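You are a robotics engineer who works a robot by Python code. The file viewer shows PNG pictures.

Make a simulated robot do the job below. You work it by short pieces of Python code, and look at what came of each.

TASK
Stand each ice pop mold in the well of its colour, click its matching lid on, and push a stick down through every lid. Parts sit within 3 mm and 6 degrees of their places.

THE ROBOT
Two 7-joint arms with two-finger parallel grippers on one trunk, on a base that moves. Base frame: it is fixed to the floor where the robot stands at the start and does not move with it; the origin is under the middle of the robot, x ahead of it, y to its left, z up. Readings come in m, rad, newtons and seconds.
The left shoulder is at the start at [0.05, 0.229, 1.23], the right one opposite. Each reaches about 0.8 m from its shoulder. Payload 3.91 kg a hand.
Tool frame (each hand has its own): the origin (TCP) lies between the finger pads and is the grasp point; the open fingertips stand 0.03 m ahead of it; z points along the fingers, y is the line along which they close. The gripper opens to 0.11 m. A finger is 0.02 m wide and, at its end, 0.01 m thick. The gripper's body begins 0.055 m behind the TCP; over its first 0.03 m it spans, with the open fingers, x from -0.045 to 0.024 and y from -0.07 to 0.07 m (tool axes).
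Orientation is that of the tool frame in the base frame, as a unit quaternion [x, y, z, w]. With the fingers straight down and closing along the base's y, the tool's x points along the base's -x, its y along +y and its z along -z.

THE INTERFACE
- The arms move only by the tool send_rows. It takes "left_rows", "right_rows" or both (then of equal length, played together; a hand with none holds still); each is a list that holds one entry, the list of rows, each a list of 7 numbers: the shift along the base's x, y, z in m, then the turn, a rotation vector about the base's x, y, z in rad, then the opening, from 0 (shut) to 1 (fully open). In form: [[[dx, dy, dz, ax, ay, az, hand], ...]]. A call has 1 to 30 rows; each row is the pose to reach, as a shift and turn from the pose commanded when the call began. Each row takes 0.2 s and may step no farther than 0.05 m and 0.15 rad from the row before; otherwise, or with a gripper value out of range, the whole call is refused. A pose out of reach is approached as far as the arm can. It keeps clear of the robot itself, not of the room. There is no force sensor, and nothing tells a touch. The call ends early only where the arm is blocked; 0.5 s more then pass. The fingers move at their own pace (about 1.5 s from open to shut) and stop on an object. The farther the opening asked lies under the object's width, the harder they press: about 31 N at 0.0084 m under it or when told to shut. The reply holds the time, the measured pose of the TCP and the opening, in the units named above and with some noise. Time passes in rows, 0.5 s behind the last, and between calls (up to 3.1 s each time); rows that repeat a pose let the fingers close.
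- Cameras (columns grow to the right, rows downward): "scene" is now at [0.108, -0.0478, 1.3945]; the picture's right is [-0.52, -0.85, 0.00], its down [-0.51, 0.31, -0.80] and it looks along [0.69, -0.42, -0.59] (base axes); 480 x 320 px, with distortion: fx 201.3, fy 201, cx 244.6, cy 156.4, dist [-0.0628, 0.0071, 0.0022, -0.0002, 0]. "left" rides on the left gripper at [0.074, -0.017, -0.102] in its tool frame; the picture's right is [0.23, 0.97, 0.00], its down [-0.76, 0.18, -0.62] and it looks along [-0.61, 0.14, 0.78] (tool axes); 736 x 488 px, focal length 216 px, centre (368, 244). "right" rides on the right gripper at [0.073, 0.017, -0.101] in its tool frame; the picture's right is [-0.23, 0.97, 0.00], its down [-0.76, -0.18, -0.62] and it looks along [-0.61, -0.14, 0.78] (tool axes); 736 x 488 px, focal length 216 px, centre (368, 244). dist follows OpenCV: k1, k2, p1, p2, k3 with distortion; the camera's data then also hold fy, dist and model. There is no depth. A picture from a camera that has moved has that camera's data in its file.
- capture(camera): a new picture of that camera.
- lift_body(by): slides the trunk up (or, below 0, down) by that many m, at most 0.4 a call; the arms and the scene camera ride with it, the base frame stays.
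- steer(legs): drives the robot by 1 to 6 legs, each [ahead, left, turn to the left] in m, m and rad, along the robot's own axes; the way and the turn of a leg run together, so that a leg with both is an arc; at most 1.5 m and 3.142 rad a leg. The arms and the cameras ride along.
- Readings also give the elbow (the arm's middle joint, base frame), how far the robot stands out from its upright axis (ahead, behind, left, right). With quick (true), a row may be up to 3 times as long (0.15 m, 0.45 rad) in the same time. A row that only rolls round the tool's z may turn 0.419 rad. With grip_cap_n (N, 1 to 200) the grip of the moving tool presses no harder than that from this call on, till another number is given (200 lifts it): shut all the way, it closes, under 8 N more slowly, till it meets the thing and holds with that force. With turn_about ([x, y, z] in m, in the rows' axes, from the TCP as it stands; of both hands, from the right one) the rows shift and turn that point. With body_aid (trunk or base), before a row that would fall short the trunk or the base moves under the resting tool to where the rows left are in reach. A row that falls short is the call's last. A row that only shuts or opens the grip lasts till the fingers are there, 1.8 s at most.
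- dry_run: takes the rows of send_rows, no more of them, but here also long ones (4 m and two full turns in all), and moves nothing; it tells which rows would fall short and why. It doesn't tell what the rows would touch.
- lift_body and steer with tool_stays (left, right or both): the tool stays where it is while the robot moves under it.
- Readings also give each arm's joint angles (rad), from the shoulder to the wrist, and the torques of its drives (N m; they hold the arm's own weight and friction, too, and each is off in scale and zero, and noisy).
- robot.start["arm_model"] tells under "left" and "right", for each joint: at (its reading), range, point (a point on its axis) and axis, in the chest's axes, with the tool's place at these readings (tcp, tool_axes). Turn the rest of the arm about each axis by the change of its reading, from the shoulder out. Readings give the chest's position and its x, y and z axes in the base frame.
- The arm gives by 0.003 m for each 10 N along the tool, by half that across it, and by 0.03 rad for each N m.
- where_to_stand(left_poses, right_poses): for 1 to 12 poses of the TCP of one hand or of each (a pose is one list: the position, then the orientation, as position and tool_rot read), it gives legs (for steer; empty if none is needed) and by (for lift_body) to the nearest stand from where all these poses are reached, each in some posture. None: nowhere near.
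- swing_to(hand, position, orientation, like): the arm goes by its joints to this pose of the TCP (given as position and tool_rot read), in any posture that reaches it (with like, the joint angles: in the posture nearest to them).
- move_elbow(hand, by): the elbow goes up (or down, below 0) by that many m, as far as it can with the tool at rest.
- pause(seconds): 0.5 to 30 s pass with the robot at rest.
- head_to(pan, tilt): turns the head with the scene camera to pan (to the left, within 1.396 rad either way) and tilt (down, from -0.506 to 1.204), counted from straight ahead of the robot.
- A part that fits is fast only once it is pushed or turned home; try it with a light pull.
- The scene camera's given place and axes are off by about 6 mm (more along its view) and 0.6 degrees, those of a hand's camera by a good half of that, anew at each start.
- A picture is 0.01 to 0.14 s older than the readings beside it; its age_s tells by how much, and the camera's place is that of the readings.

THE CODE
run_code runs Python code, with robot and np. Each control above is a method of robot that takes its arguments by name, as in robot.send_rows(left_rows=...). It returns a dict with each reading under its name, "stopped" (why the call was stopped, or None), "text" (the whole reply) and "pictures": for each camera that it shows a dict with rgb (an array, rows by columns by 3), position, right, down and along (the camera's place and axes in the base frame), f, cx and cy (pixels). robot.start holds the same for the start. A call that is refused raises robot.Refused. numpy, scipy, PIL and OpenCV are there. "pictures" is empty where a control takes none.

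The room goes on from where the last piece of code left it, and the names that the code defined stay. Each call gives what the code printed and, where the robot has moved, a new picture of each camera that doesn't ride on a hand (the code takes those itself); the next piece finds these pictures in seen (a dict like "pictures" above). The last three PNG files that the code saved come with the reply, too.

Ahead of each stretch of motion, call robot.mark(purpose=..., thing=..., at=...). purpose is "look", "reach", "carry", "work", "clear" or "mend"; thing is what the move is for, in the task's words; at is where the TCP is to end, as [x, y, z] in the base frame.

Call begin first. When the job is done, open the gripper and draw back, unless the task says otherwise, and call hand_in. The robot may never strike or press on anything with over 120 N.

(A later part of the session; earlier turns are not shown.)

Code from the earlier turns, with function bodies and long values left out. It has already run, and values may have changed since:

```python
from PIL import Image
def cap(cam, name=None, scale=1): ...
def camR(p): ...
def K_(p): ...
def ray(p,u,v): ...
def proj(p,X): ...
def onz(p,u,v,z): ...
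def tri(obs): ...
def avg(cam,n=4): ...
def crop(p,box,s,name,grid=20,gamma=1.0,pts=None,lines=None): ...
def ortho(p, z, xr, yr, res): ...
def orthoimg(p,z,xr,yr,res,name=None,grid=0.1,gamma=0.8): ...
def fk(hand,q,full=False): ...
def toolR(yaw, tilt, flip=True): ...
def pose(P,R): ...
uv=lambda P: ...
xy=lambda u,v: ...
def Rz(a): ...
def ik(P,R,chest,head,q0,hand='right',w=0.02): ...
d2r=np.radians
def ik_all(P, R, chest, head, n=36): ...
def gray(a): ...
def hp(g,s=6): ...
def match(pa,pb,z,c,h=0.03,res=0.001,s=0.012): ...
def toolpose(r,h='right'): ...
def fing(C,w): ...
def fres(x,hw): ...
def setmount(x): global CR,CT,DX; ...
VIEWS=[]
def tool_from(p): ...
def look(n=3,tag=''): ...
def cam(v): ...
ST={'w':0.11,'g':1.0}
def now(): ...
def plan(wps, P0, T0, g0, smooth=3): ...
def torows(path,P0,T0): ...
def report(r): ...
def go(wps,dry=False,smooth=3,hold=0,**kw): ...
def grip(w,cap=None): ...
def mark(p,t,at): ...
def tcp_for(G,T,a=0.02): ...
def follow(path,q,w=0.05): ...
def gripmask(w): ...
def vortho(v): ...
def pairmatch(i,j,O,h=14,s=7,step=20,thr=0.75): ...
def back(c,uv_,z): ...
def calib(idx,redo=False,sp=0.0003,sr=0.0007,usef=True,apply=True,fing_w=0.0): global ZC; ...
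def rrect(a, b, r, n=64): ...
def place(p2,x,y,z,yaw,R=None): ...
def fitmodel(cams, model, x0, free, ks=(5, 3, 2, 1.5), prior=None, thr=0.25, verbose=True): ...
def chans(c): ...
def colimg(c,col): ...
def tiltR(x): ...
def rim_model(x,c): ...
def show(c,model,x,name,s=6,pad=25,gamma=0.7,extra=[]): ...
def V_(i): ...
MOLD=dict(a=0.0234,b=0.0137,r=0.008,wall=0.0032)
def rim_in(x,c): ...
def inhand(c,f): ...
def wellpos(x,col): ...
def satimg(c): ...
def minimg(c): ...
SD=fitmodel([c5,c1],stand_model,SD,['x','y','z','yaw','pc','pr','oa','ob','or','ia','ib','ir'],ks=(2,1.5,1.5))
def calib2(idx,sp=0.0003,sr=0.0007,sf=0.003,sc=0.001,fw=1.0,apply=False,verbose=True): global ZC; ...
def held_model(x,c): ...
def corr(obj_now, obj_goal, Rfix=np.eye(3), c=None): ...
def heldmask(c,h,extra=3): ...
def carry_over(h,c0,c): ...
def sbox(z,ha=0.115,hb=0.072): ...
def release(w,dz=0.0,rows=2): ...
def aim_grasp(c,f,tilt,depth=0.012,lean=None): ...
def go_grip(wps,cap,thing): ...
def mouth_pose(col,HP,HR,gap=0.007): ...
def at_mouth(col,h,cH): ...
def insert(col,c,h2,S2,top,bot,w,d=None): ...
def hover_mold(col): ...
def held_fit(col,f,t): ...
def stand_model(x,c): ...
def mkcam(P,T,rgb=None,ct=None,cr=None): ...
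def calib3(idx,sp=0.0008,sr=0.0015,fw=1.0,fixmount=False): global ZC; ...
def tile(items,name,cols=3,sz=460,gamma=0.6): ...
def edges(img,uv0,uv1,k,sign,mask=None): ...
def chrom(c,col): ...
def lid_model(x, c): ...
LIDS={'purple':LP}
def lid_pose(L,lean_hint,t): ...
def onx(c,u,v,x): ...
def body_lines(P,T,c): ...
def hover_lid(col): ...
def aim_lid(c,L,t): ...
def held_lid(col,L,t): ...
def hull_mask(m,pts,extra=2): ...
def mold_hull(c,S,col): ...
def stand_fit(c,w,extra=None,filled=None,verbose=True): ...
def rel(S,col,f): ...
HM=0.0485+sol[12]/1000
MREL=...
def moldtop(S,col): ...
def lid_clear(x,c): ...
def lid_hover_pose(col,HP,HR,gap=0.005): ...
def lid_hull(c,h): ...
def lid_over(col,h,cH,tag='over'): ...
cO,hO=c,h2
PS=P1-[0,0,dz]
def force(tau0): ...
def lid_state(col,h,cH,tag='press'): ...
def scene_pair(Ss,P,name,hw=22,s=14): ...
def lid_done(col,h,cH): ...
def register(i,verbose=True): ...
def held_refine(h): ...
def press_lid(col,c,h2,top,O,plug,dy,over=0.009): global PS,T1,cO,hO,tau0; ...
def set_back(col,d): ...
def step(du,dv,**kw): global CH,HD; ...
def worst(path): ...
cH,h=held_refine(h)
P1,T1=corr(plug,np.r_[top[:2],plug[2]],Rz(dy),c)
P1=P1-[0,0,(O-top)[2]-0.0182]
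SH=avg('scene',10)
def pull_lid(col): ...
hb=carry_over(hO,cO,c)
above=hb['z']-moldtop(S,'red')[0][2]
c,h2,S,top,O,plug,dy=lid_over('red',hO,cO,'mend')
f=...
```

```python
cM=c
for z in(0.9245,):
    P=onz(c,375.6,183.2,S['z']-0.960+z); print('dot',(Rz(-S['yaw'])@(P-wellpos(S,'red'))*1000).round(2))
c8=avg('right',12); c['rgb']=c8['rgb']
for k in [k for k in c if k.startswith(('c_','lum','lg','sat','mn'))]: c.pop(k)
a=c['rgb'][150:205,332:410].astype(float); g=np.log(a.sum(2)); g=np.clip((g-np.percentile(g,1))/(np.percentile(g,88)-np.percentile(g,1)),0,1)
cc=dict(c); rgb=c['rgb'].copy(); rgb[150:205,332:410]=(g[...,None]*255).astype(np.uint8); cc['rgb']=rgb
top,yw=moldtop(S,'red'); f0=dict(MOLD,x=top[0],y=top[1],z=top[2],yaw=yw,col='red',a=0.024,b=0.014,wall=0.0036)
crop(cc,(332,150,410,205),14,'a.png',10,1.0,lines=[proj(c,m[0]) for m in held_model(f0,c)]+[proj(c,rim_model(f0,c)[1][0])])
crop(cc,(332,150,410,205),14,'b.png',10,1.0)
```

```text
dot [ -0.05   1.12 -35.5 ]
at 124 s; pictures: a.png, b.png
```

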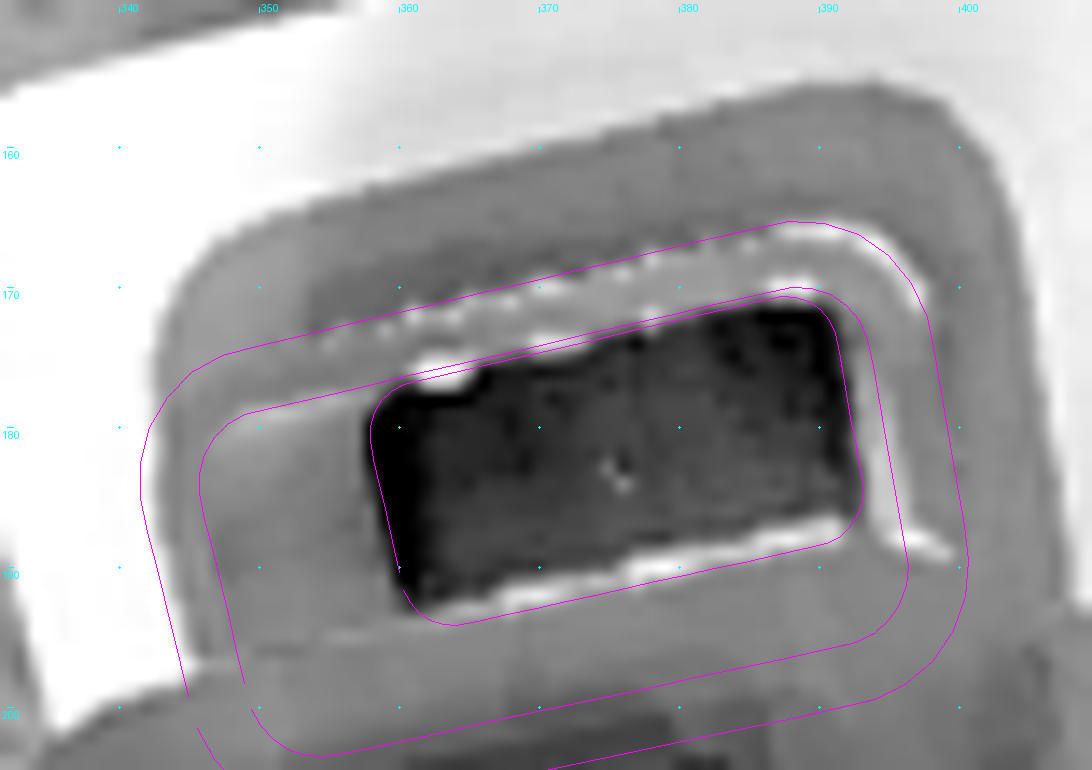

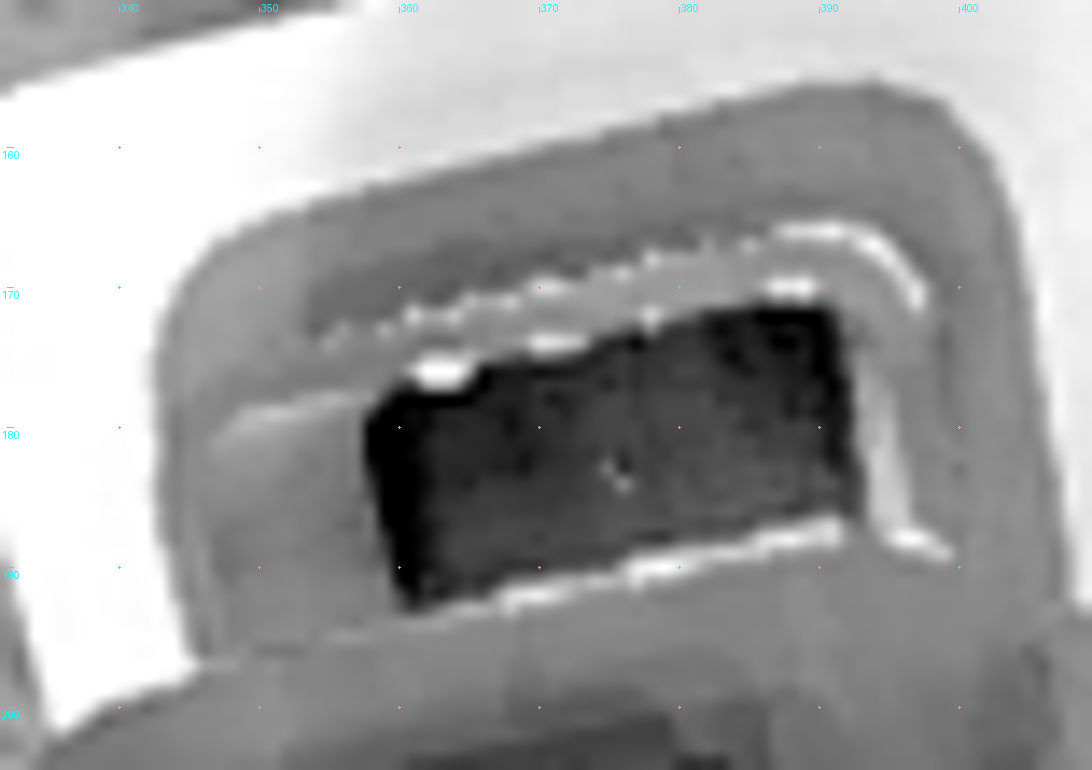

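```python
MREL['red'][:2]=[0.0001,0.001]
tags={v['tag']:i for i,v in enumerate(VIEWS)}
def tilt_fit(i,h0):
    c=cam(VIEWS[i]); g=fitmodel([c],lid_clear,dict(h0,rx=0,ry=0),['x','y','z','yaw'],ks=(3,2,1.5),verbose=False); g=fitmodel([c],lid_clear,g,['x','y','z','yaw','rx','ry'],ks=(1.5,1.5),verbose=False)
    rv=np.array([g['rx'],g['ry'],0]); ly=c['T'][:,1]; lx=np.cross(ly,[0,0,-1])
    print(VIEWS[i]['tag'],'pitch %.2f roll %.2f'%(np.degrees(rv@ly),np.degrees(rv@lx)),'in hand',(inhand(c,g)[0]*1000).round(2),round(g['rms'],2))
for col in('purple','orange','red'):
    tilt_fit(tags[col+' lid hover'],LIDS[col]); tilt_fit(tags[col+' lid held'],LIDS[col])
for tg in('red lid over','red lid press','red lid mend'):
    tilt_fit(tags[tg],carry_over(hO,cO,cam(VIEWS[tags[tg]])))
im=Image.new('RGB',(1380,520))
for k,tg in enumerate(('red lid held','red lid mend')):
    crop(cam(VIEWS[tags[tg]]),(327,182,413,247),8,'/tmp/t.jpg',10,0.5); im.paste(Image.open('/tmp/t.jpg'),(k*690,0))
im.save('a.png')
```

```text
purple lid hover pitch 0.70 roll -0.58 in hand [-9.97  1.4  52.54] 0.21
purple lid held pitch 1.35 roll 0.58 in hand [ 1.49  0.1  22.71] 0.26
orange lid hover pitch 0.07 roll 0.59 in hand [-13.02   0.05  53.7 ] 0.31
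orange lid held pitch 1.66 roll -0.48 in hand [ 3.3   0.32 20.74] 0.24
red lid hover pitch 0.58 roll 0.32 in hand [-11.96   1.2   52.12] 0.21
red lid held pitch 1.71 roll -0.72 in hand [ 2.47  0.34 20.57] 0.29
red lid over pitch 1.49 roll 0.05 in hand [ 2.15  0.16 21.07] 0.31
red lid press pitch 3.08 roll 0.17 in hand [ 2.08  0.14 21.19] 0.3
red lid mend pitch 1.22 roll -0.05 in hand [ 2.09  0.19 21.1 ] 0.33
at 124 s; pictures: a.png
```

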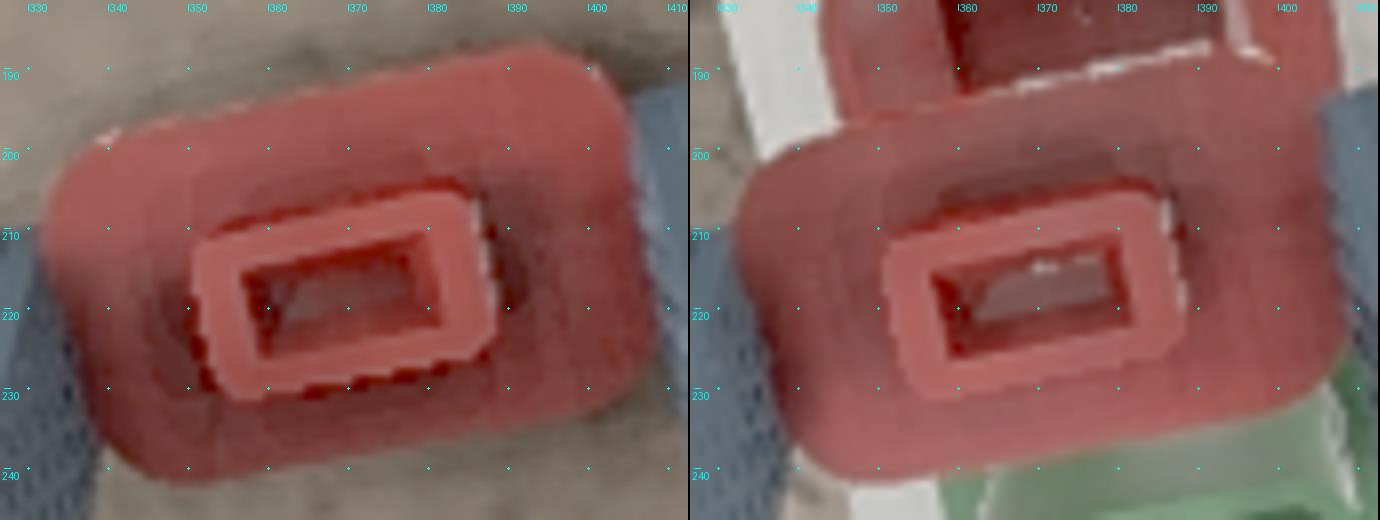

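```python
c=cM; top,yw=moldtop(S,'red')
P1,T1=corr(plug,np.r_[top[:2]+[-0.0002,-0.0004],plug[2]],Rz(dy),c); P1=P1-[0,0,(O-top)[2]-0.016]
mark('mend','red lid',P1-[0,0,0.008])
go([(P1+[0,0,0.008],T1,None,0.3),(P1,T1,None,0.15)],smooth=2)
c,h2,S,top,O,plug,dy=lid_over('red',hO,cO)
```

```text
t 125.0 stopped None P [ 0.96   -0.4172  1.0423] w 0.0507 q [-0.8   2.3  -0.11  1.14 -0.65  0.7   0.3 ] elbow [ 0.6412 -0.5119  1.3603] v -0.393 chest [0.1596, -0.3498, 1.2275] tau [12.86, 8.25, 1.43, -3.66, -0.06, -0.5, -0.08]
  err to cmd mm [-0.1  0.3 -2.9] deg [-0.12  0.01 -0.29]
   ["right joints allow a turn about the tool's z of: [3.142, -3.491]"]
{'x': 0.9689, 'y': -0.416, 'rms': 0.3976, 'n': 77.0}
lid shift in hand mm [-0. -0. -0.]
{'x': 0.9456, 'y': -0.4919, 'z': 0.9592, 'yaw': 8.14, 'rms': 0.2558, 'n': 157.0}
mold-lid mm [-1.04  0.33] plate top above rim 15.56 dyaw 0.11 tilt [-0.12  0.01]
at 125 s; pictures: scene, a.png
```

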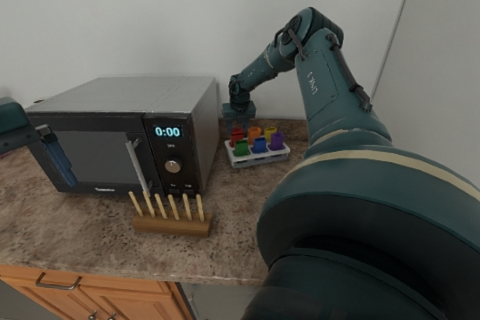

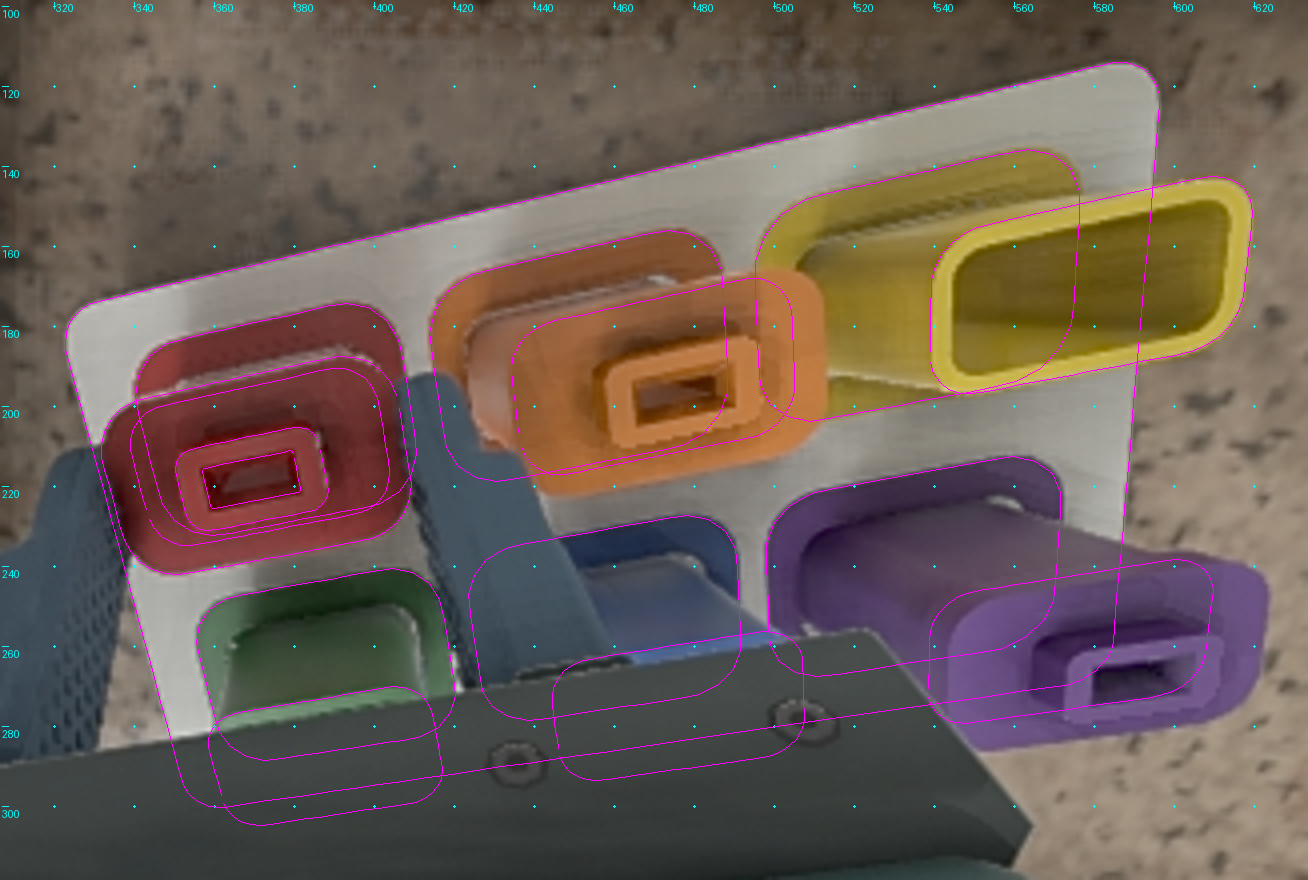

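```python
tau0=np.array(ST['r']['right_joint torques']); cO,hO=c,h2
P1,T1=corr(plug,np.r_[top[:2]+[-0.0004,-0.0003],plug[2]],Rz(dy),c); dz=(O-top)[2]-0.008; PS=P1-[0,0,dz]
go([(P1,T1,None,0.03),(P1+[0,0,-0.001],T1,None,0.03),(PS-[0,0,0.0015],T1,None,0.06)],smooth=2)
print('force on hand',force(tau0).round(1))
c,h2,S=lid_state('red',hO,cO)
```

```text
t 126.5 stopped None P [ 0.9582 -0.4179  1.0394] w 0.0507 q [-0.81  2.3  -0.11  1.15 -0.66  0.68  0.3 ] elbow [ 0.642  -0.5126  1.359 ] v -0.393 chest [0.1576, -0.3504, 1.2292] tau [8.28, 6.48, 1.2, -2.15, 0.29, -0.04, -0.05]
  err to cmd mm [-0.4 -0.4  3.3] deg [-0.33 -0.42  0.2 ]
   ["right joints allow a turn about the tool's z of: [3.142, -3.491]"]
force on hand [-5.2 -2.7 11.6]
{'x': 0.9678, 'y': -0.4167, 'z': 1.0206, 'yaw': -81.13, 'rms': 0.3127, 'n': 95.0, 'rx': 0.34, 'ry': -1.66}
lid shift in hand mm [ 0.75  0.15 -1.12]
{'x': 0.9452, 'y': -0.4914, 'z': 0.9597, 'yaw': 8.21, 'rms': 0.2453, 'n': 156.0}
lid-mold mm [ 0.19 -1.53 13.51] by hand [-0.12 -1.44 12.19]
at 126 s; pictures: scene, a.png
```

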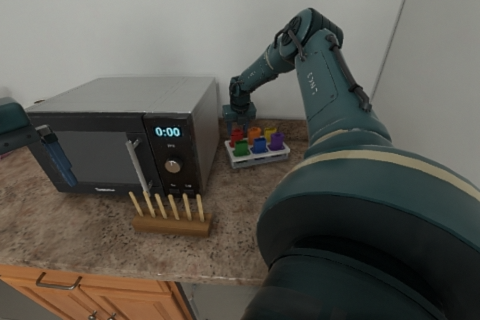

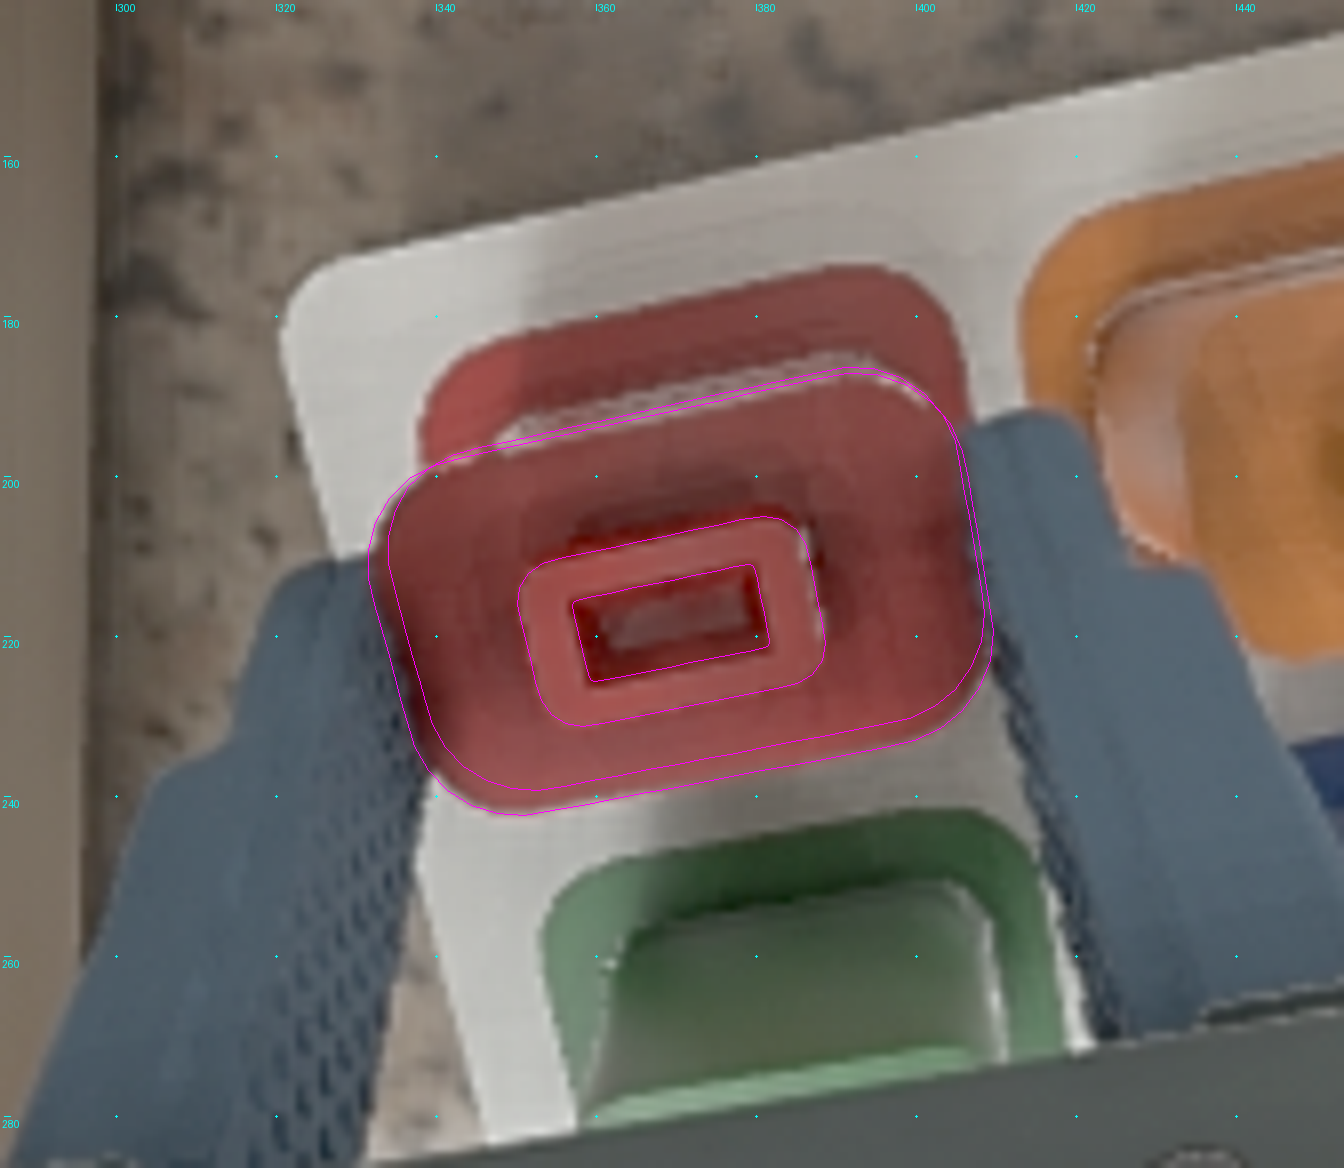

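```python
PS=PS+Rz(SD['yaw'])@[0,0.0016,0]
go([(PS+[0,-0.0016,0.003],T1,None,0.08),(PS+[0,0.0003,0.0028],T1,None,0.025),(PS+[0,0,0.0005],T1,None,0.04)],smooth=2)
print('force on hand',force(tau0).round(1))
c,h2,S=lid_state('red',hO,cO)
```

```text
t 127.8 stopped None P [ 0.9588 -0.4153  1.0377] w 0.0507 q [-0.81  2.3  -0.1   1.14 -0.66  0.68  0.29] elbow [ 0.6398 -0.5144  1.354 ] v -0.395 chest [0.1588, -0.3504, 1.2289] tau [12.36, 7.18, 1.27, -3.79, -0.07, -0.53, -0.05]
  err to cmd mm [ 0.4  0.6 -0.4] deg [-0.12  0.    0.16]
   ["right joints allow a turn about the tool's z of: [3.142, -3.491]"]
force on hand [-1.6  0.6  1.8]
{'x': 0.9683, 'y': -0.4142, 'z': 1.0189, 'yaw': -80.98, 'rms': 0.3008, 'n': 94.0, 'rx': 0.23, 'ry': -1.46}
lid shift in hand mm [ 0.73  0.15 -1.1 ]
{'x': 0.9458, 'y': -0.491, 'z': 0.9602, 'yaw': 8.21, 'rms': 0.2483, 'n': 157.0}
lid-mold mm [ 0.01  0.64 11.2 ] by hand [-0.3   0.74  9.91]
at 128 s; pictures: scene, a.png
```

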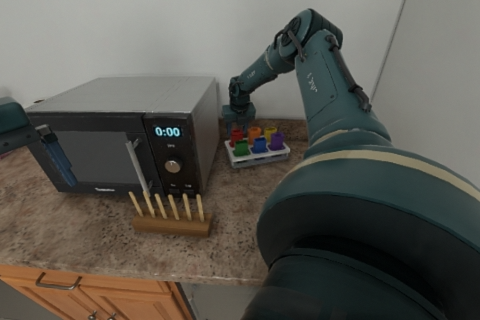

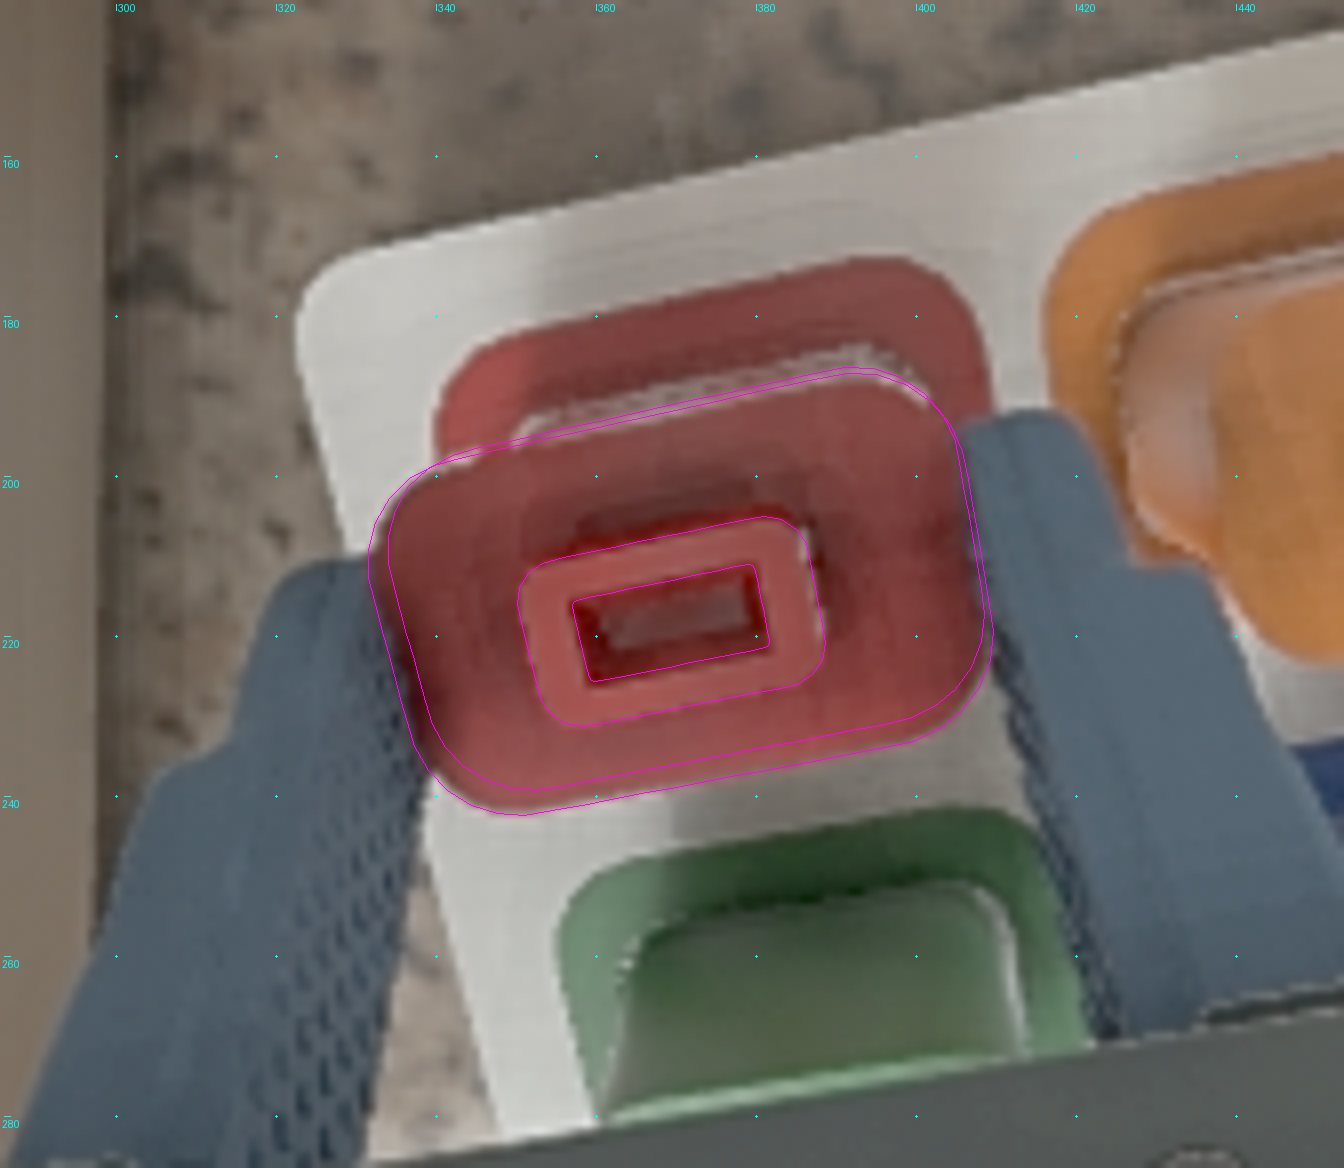

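```python
PS=PS+[0.0002,-0.0008,-0.0014]
mark('work','red lid',PS)
go([(PS+[0,-0.0004,-0.009],T1,None,0.07)],smooth=2)
print('force on hand',force(tau0).round(1))
c,h2,S=lid_state('red',hO,cO)
hb=carry_over(hO,cO,c); above=hb['z']-moldtop(S,'red')[0][2]
if above<0.0085: d=pull_lid('red')
```

```text
t 129.2 stopped None P [ 0.9589 -0.4176  1.034 ] w 0.0507 q [-0.82  2.3  -0.1   1.15 -0.66  0.66  0.3 ] elbow [ 0.643  -0.5117  1.3541] v -0.392 chest [0.157, -0.3507, 1.2279] tau [5.51, 4.39, 0.82, -0.83, 0.27, 0.12, -0.2]
  err to cmd mm [ 0.3 -0.5  6.8] deg [-0.11 -0.57  0.17]
   ["right joints allow a turn about the tool's z of: [3.142, -3.491]"]
force on hand [-7.7 -3.3 19. ]
{'x': 0.9685, 'y': -0.4164, 'z': 1.0151, 'yaw': -81.11, 'rms': 0.3151, 'n': 94.0, 'rx': 0.44, 'ry': -1.85}
lid shift in hand mm [ 0.66  0.16 -0.98]
{'x': 0.9467, 'y': -0.493, 'z': 0.9599, 'yaw': 8.21, 'rms': 0.2443, 'n': 154.0}
lid-mold mm [-0.62  0.32  7.72] by hand [-0.9   0.42  6.57]
t 130.4 stopped None P [ 0.9582 -0.4177  1.0445] w 0.0507 q [-0.78  2.3  -0.12  1.15 -0.66  0.69  0.3 ] elbow [ 0.6381 -0.5136  1.3601] v -0.395 chest [0.1588, -0.3502, 1.2284] tau [13.13, 7.47, 1.32, -4.14, -0.09, -0.46, -0.11]
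  err to cmd mm [-0.5 -1.  -1.8] deg [-0.13  0.08  0.26]
   ["right joints allow a turn about the tool's z of: [3.142, -3.491]"]
{'x': 0.9462, 'y': -0.492, 'z': 0.9592, 'yaw': 8.33, 'rms': 0.213, 'n': 158.0}
lid over well mm [-1.25  0.37 17.62]
at 130 s; pictures: scene, a.png, b.png
```

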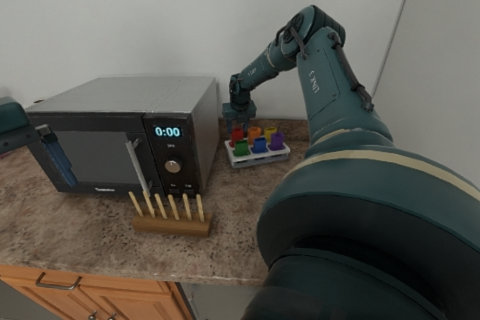

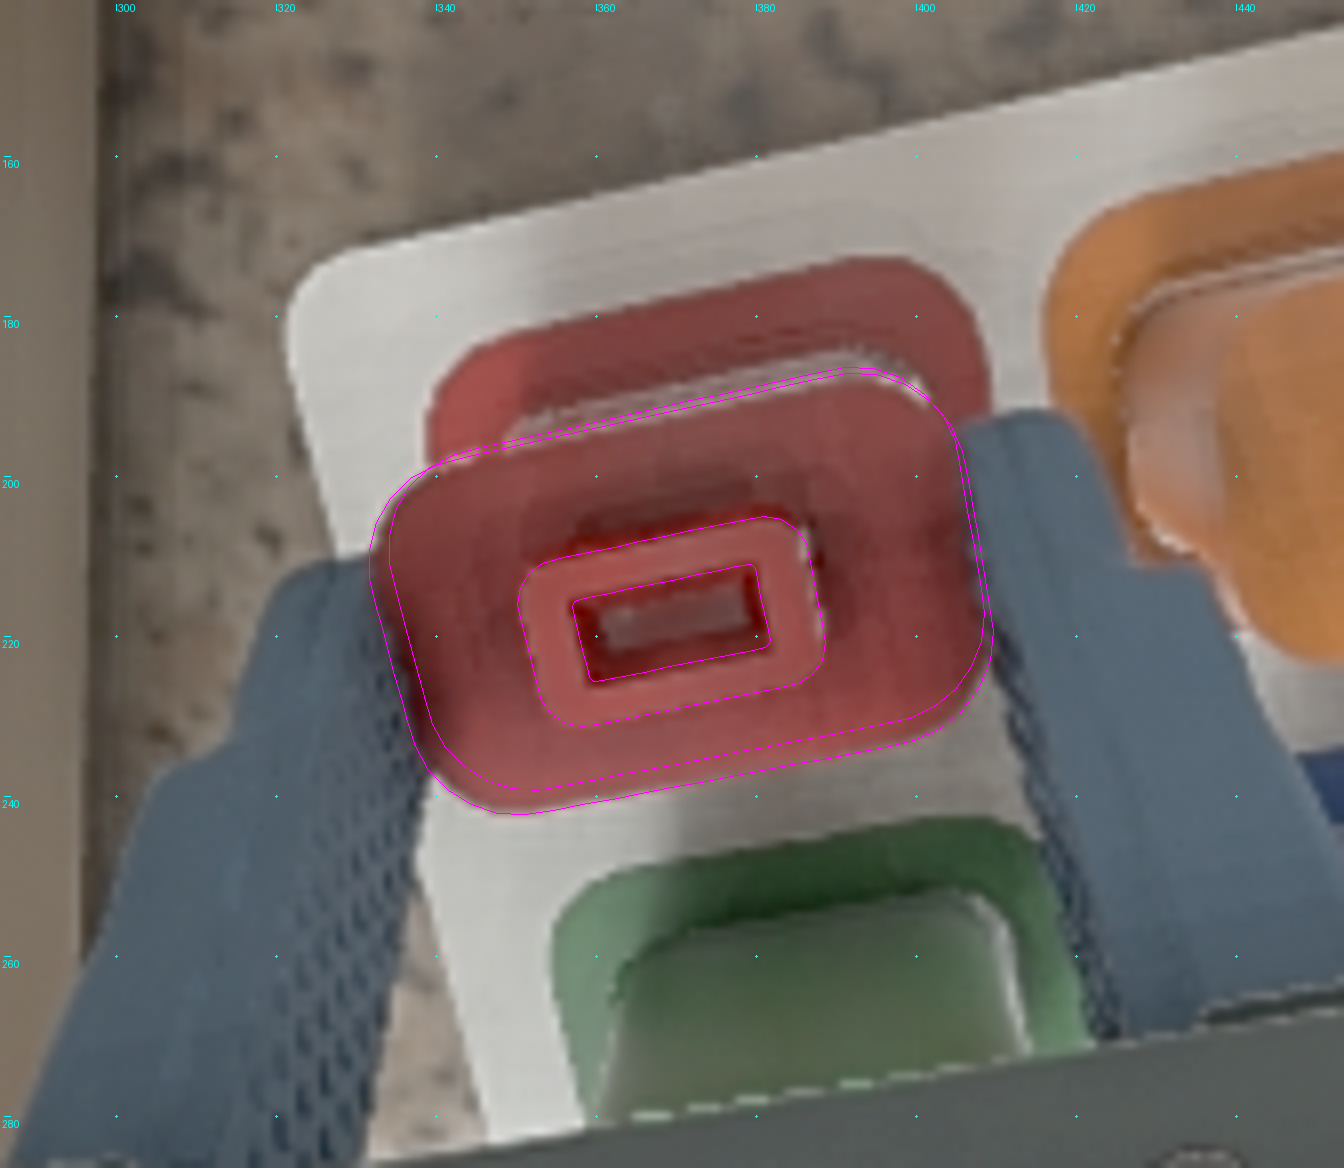

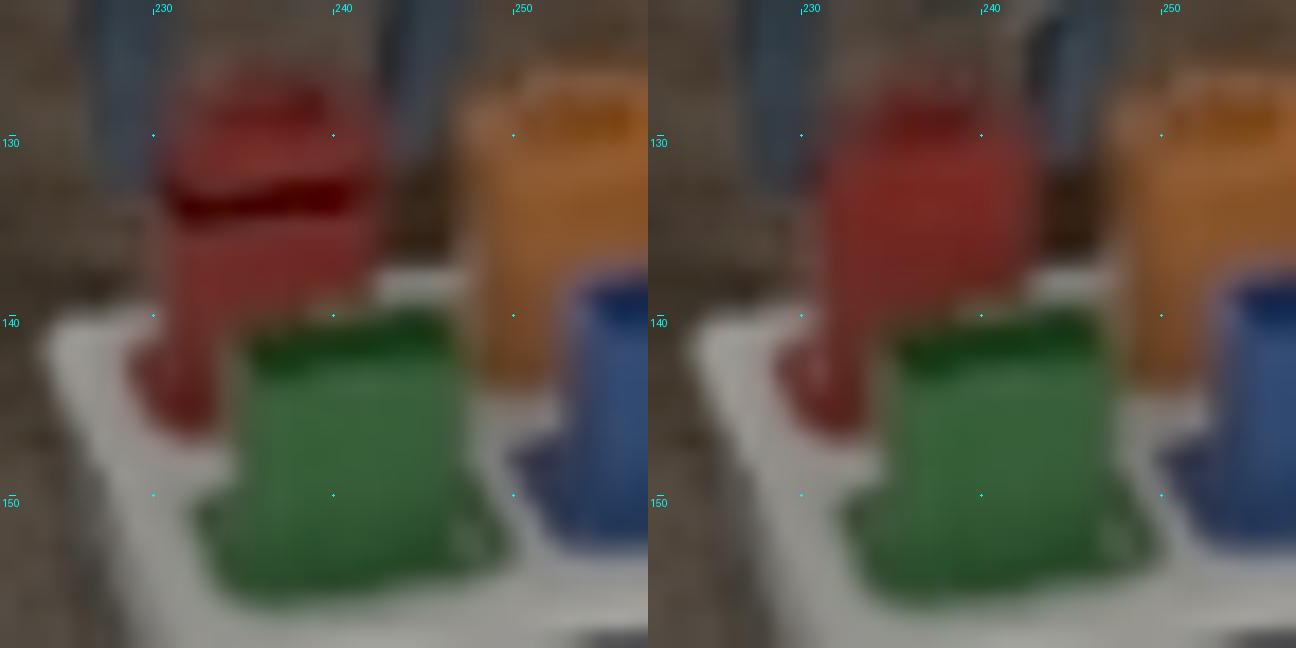

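```python
c,h2,S=set_back('red',d)
t=d2r(20); P0=ST['cP']
for lh in(-48,132):
    Pg,Tg=lid_pose(LIDS['yellow'],lh,t); Pg=Pg+[0.0005,0.001,0]
    mid=toolR(d2r(8+(lh-8)*0.55),t)
    wps=[(P0+[0,0,0.04],None,0.058,0.7),(np.r_[0.86,-0.48,1.075],toolR(d2r(8+(lh-8)*0.15),t),0.062),(np.r_[0.70,-0.62,1.03],mid,0.07),(Pg+[0.01,0.005,0.05],Tg,0.07),(Pg+[0,0,0.033],Tg,0.07)]
    path=go(wps+[(Pg,Tg)],dry=True); q=follow(path[::3]+[path[-1]],ST['q'])
```

```text
t 131.4 stopped None P [ 0.9592 -0.4179  1.0342] w 0.0507 q [-0.82  2.3  -0.1   1.15 -0.66  0.67  0.3 ] elbow [ 0.6368 -0.5118  1.354 ] v -0.393 chest [0.1586, -0.3502, 1.2285] tau [13.25, 7.81, 1.33, -3.6, -0.02, -0.49, -0.08]
  err to cmd mm [-0.5 -0.9 -1.2] deg [-0.15 -0.1   0.16]
   ["right joints allow a turn about the tool's z of: [3.142, -3.491]"]
t 132.0 stopped None P [ 0.9591 -0.4179  1.0342] w 0.0579 q [-0.82  2.3  -0.1   1.15 -0.66  0.67  0.3 ] elbow [ 0.6368 -0.5118  1.354 ] v -0.393 chest [0.1587, -0.3502, 1.2284] tau [12.45, 7.91, 1.41, -4.09, -0.03, -0.4, -0.13]
  err to cmd mm [-0.5 -0.9 -1.2] deg [-0.15 -0.09  0.16]
   ["right joints allow a turn about the tool's z of: [3.142, -3.491]"]
{'x': 0.9682, 'y': -0.4168, 'z': 1.0136, 'yaw': -80.91, 'rms': 0.3696, 'n': 94.0}
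{'x': 0.9468, 'y': -0.4932, 'z': 0.9598, 'yaw': 8.21, 'rms': 0.2096, 'n': 160.0}
lid-well [-0.71  1.22 53.85  0.88] above rim 7.40
15 rows: every row is in reach
[ 0.96  -0.417  1.044] [-0.79  2.3  -0.11  1.15 -0.66  0.69  0.3 ] 0.0000 [ 0.64 -0.51  1.36] v -0.39
[ 0.892 -0.46   1.075] [-0.44  2.41 -0.46  1.53 -0.65  0.57  0.44] 0.0001 [ 0.59 -0.54  1.43] v -0.43
[ 0.787 -0.544  1.055] [-0.23  2.57 -0.86  1.98 -0.69  0.28  0.63] 0.0001 [ 0.54 -0.55  1.47] v -0.44
[ 0.685 -0.629  1.025] [-0.02  2.57 -1.23  2.25 -1.6   0.16  1.54] 0.0011 [ 0.5  -0.59  1.48] v -0.49
[ 0.582 -0.693  0.98 ] [ 0.57  2.51 -1.75  2.4  -2.25  0.52  2.06] 0.0003 [ 0.41 -0.7   1.43] v -0.62
[ 0.569 -0.701  0.943] [ 0.74  2.43 -1.93  2.37 -2.43  0.6   2.16] 0.0001 [ 0.41 -0.73  1.39] v -0.65
21 rows: every row is in reach
[ 0.96  -0.417  1.044] [-0.79  2.3  -0.11  1.15 -0.66  0.69  0.3 ] 0.0000 [ 0.64 -0.51  1.36] v -0.39
[ 0.897 -0.457  1.075] [-0.35  2.27 -0.4   1.49 -0.73  0.64  0.12] 0.0001 [ 0.59 -0.58  1.4 ] v -0.46
[ 0.811 -0.523  1.061] [ 0.18  2.24 -0.87  1.79 -0.74  0.61 -0.41] 0.0001 [ 0.53 -0.66  1.41] v -0.56
[ 0.737 -0.588  1.04 ] [ 0.59  2.29 -1.28  1.89 -0.7   0.72 -1.04] 0.0001 [ 0.47 -0.71  1.39] v -0.62
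[ 0.678 -0.638  1.022] [ 0.81  2.36 -1.53  1.88 -0.73  0.9  -1.57] 0.0001 [ 0.43 -0.74  1.37] v -0.65
[ 0.633 -0.675  1.007] [ 0.91  2.39 -1.66  1.85 -0.8   1.05 -2.01] 0.0000 [ 0.41 -0.75  1.36] v -0.67
[ 0.589 -0.709  0.978] [ 0.97  2.41 -1.8   1.84 -0.92  1.1  -2.38] 0.0000 [ 0.4  -0.76  1.35] v -0.68
[ 0.581 -0.714  0.943] [ 1.02  2.35 -1.92  1.81 -0.95  1.02 -2.42] 0.0000 [ 0.41 -0.76  1.33] v -0.68
at 132 s; pictures: scene, a.png
```

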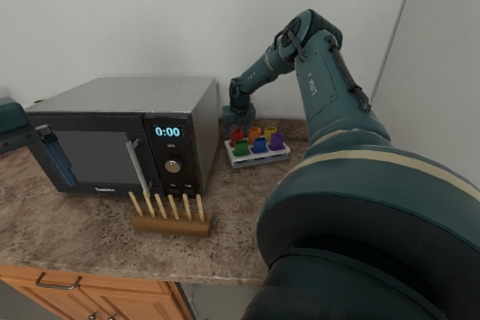

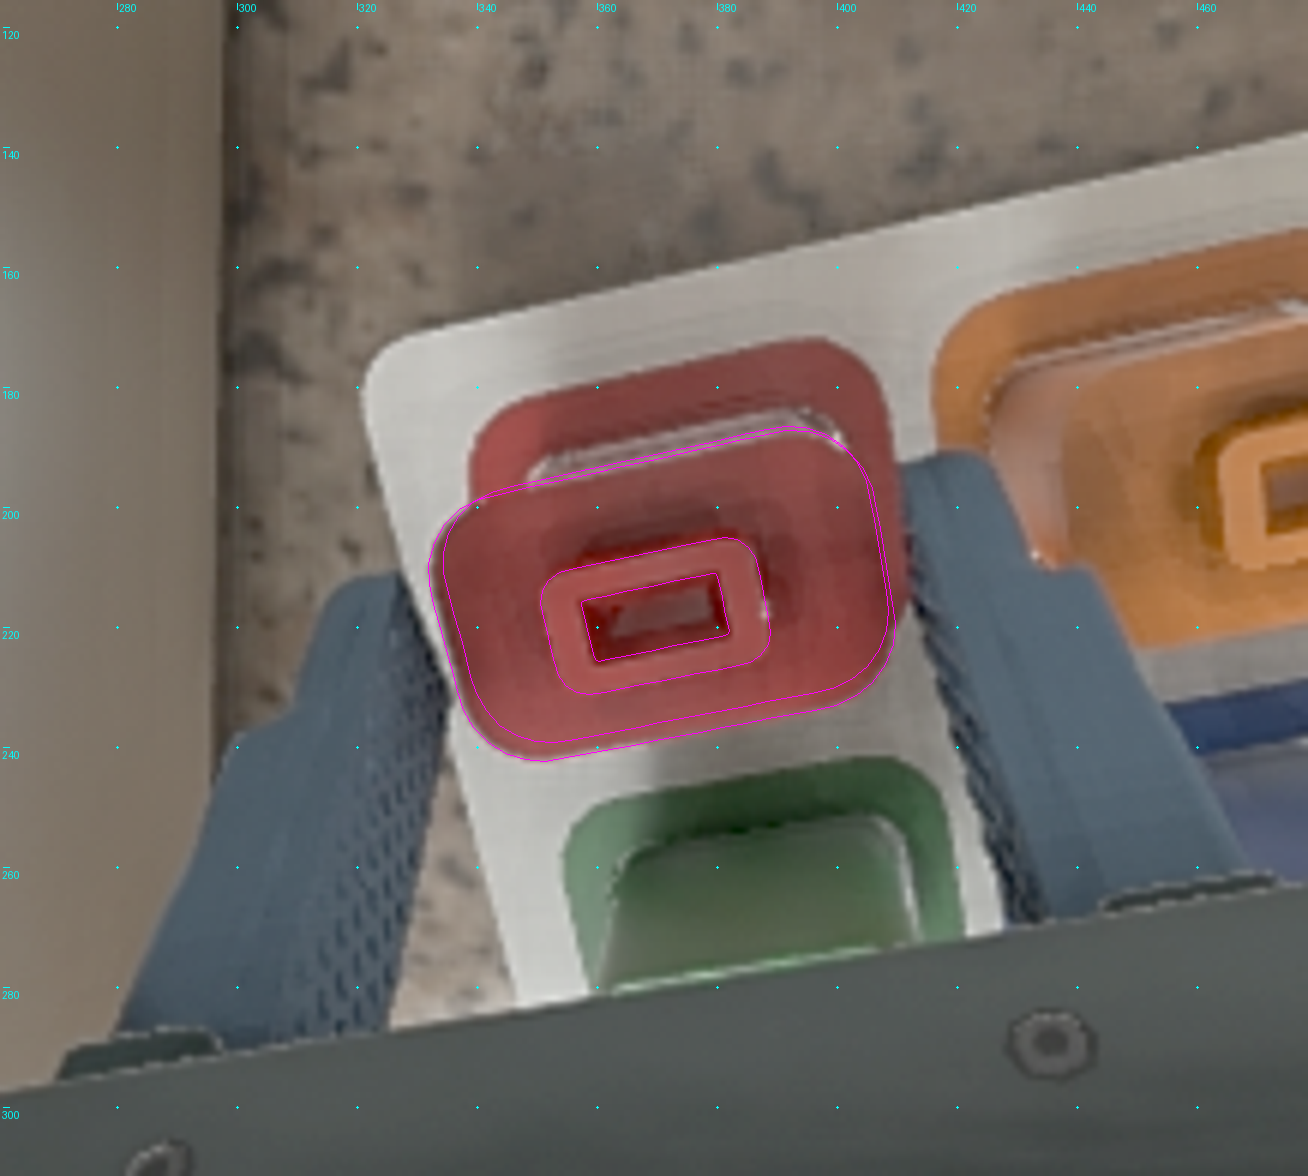

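```python
lh=-48; Pg,Tg=lid_pose(LIDS['yellow'],lh,t); Pg=Pg+[0.0005,0.001,0]; mid=toolR(d2r(8+(lh-8)*0.55),t)
wps=[(P0+[0,0,0.04],None,0.058,0.7),(np.r_[0.86,-0.48,1.075],toolR(d2r(8+(lh-8)*0.15),t),0.062),(np.r_[0.70,-0.62,1.03],mid,0.07),(Pg+[0.01,0.005,0.05],Tg,0.07),(Pg+[0,0,0.033],Tg,0.07)]
mark('reach','yellow lid',Pg)
go(wps)
c,L=hover_lid('yellow')
Pc,Tc=aim_lid(c,L,t); print(Pc-ST['cP'],Pc-Pg); Pc=Pc-[0,0,0.0005]
go([(Pc+[0,0,0.015],Tc,0.066,0.5),(Pc,Tc,0.064,0.35)],dry=True);
```

```text
t 135.5 stopped None P [ 0.5694 -0.7012  0.9759] w 0.0701 q [ 0.62  2.53 -1.82  2.4  -2.27  0.54  2.05] elbow [ 0.4006 -0.7077  1.4193] v -0.627 chest [0.1589, -0.35, 1.2284] tau [-5.16, 6.27, 1.38, -0.54, -0.15, 0.14, -0.08]
  err to cmd mm [ 0.3 -0.6 -0.1] deg [-0.06  0.25  0.13]
   ["right joints allow a turn about the tool's z of: [1.047, -5.76]"]
{'x': 0.5738, 'y': -0.7081, 'yaw': 42.08, 'rms': 0.5847, 'n': 123.0}
{'x': 0.5738, 'y': -0.7082, 'z': 0.923, 'yaw': 42.07, 'rms': 0.5897, 'n': 123.0}
[-0.0014 -0.0001 -0.0321] [-0.0014 -0.0001  0.0009]
4 rows: every row is in reach
at 135 s; pictures: scene, a.png
```

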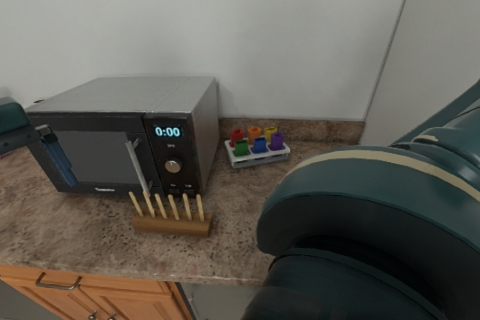

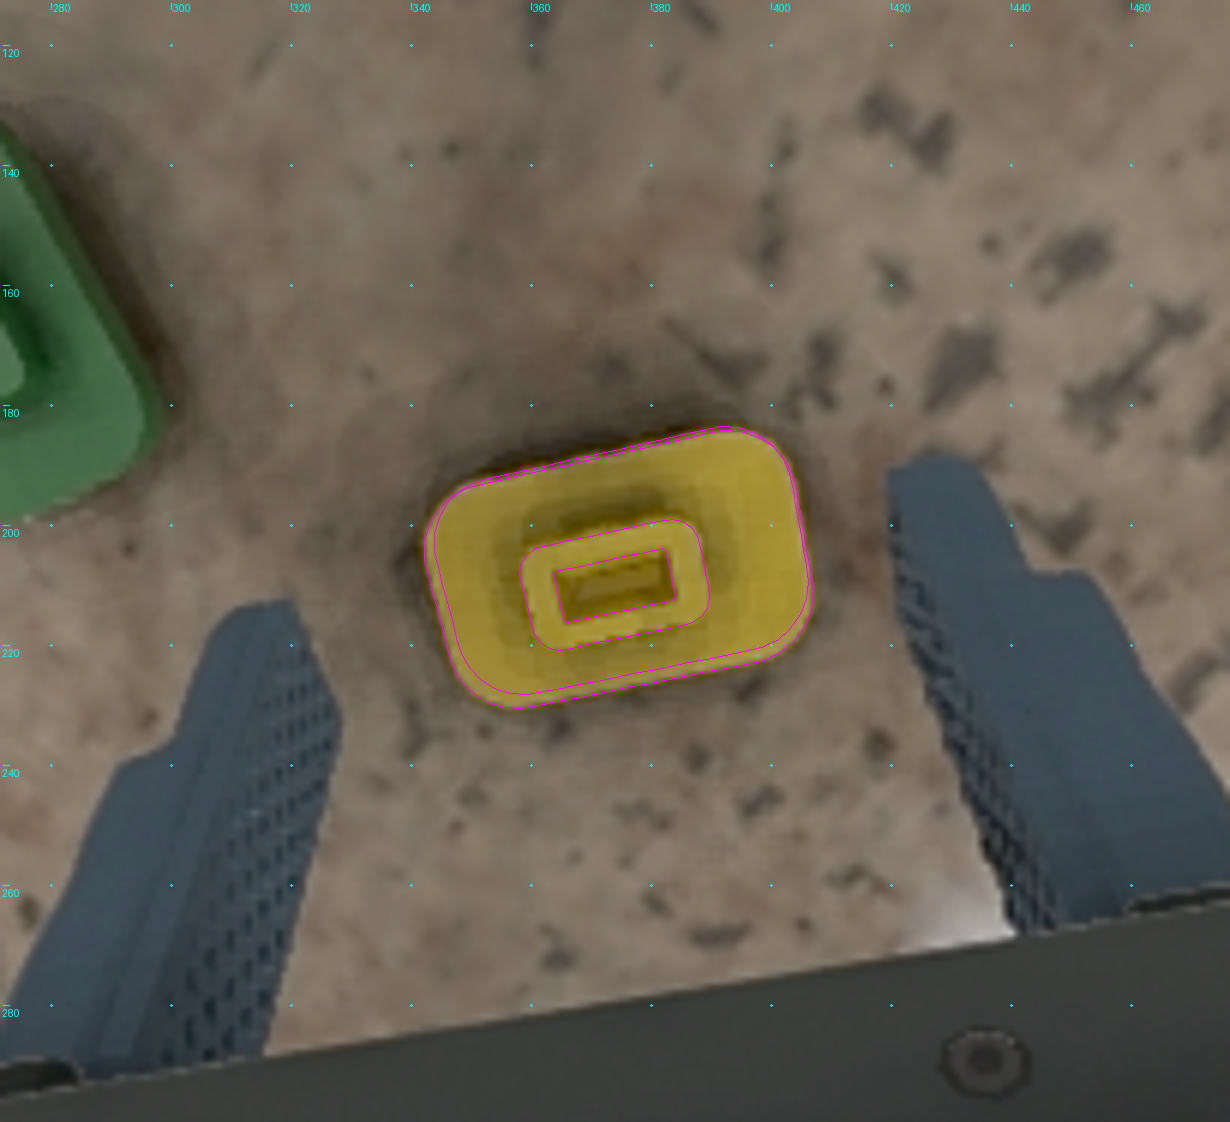

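```python
go_grip([(Pc+[0,0,0.015],Tc,0.066,0.5),(Pc,Tc,0.064,0.35)],200,'yellow lid')
cH,h=held_lid('yellow',L,t); cH,h=held_refine(h); HP,HR=inhand(cH,h)
assert 0.049<ST['w']<0.053
CMDOFF=np.array([0.0005,0.001,0.001])
Pw,Tw=lid_hover_pose('yellow',HP,HR,0.0035); Pw=Pw+CMDOFF; P0=ST['cP']
wps=[(P0+[0,0,0.038],None),(np.r_[0.70,-0.66,1.025],toolR(d2r(-22),t)),(np.r_[0.87,-0.59,1.078],toolR(d2r(2),t)),(np.r_[Pw[:2],1.078],Tw),(Pw,Tw,None,0.35)]
path=go(wps,dry=True); print(worst(path)[:,0].round(3))
mark('carry','yellow lid',Pw-[0,0,0.01])
go(wps)
c,h2,S,top,O,plug,dy=lid_over('yellow',h,cH); SH=avg('scene',10)
```

```text
t 137.6 stopped None P [ 0.5679 -0.7031  0.9418] w 0.0512 q [ 0.75  2.43 -1.94  2.37 -2.44  0.61  2.15] elbow [ 0.4099 -0.731   1.3866] v -0.649 chest [0.1587, -0.3502, 1.2283] tau [-5.62, 6.56, 1.46, 0.39, -0.1, 0.09, -0.13]
  err to cmd mm [ 0.2 -2.3 -1.6] deg [-0.29  0.24 -0.14]
   ["right joints allow a turn about the tool's z of: [1.222, -5.76]"]
{'x': 0.5736, 'y': -0.7092, 'yaw': 42.31, 'rms': 0.5225, 'n': 111.0}
{'x': 0.5736, 'y': -0.7093, 'z': 0.9215, 'yaw': 42.43, 'rms': 0.4876, 'n': 113.0}
in hand [ 0.0009 -0.0002  0.022 ] nominal [0.0014 0.0003 0.0226]
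register 294 [0.2  0.73 0.19 0.83 0.1  1.18] mad 0.07
{'x': 0.5738, 'y': -0.7087, 'rms': 0.4068, 'n': 72.0}
in hand [ 0.0013 -0.0001  0.0215]
15 rows: every row is in reach
[0.262 0.261 0.273 0.295 0.321 0.349 0.38  0.413 0.449 0.487 0.527 0.554 0.563 0.563 0.563]
t 141.3 stopped None P [ 0.9801 -0.5587  1.0445] w 0.0512 q [-0.68  1.88  0.17  0.92 -1.08  0.96  0.11] elbow [ 0.6252 -0.619   1.2896] v -0.501 chest [0.1593, -0.3513, 1.2262] tau [8.39, 11.77, 3.04, -2.75, 0.06, -0.51, -0.15]
  err to cmd mm [ 0.2 -0.7 -0. ] deg [-0.05  0.16  0.01]
   ["right joints allow a turn about the tool's z of: [3.491, -3.142]"]
{'x': 0.9886, 'y': -0.5575, 'rms': 0.3872, 'n': 78.0}
lid shift in hand mm [ 0.07 -0.01  0.03]
{'x': 0.9462, 'y': -0.4934, 'z': 0.9611, 'yaw': 8.23, 'rms': 0.1937, 'n': 141.0}
mold-lid mm [ 0.65 -0.61] plate top above rim 17.19 dyaw 0.17 tilt [-0.05  0.16]
at 141 s; pictures: scene, a.png
```

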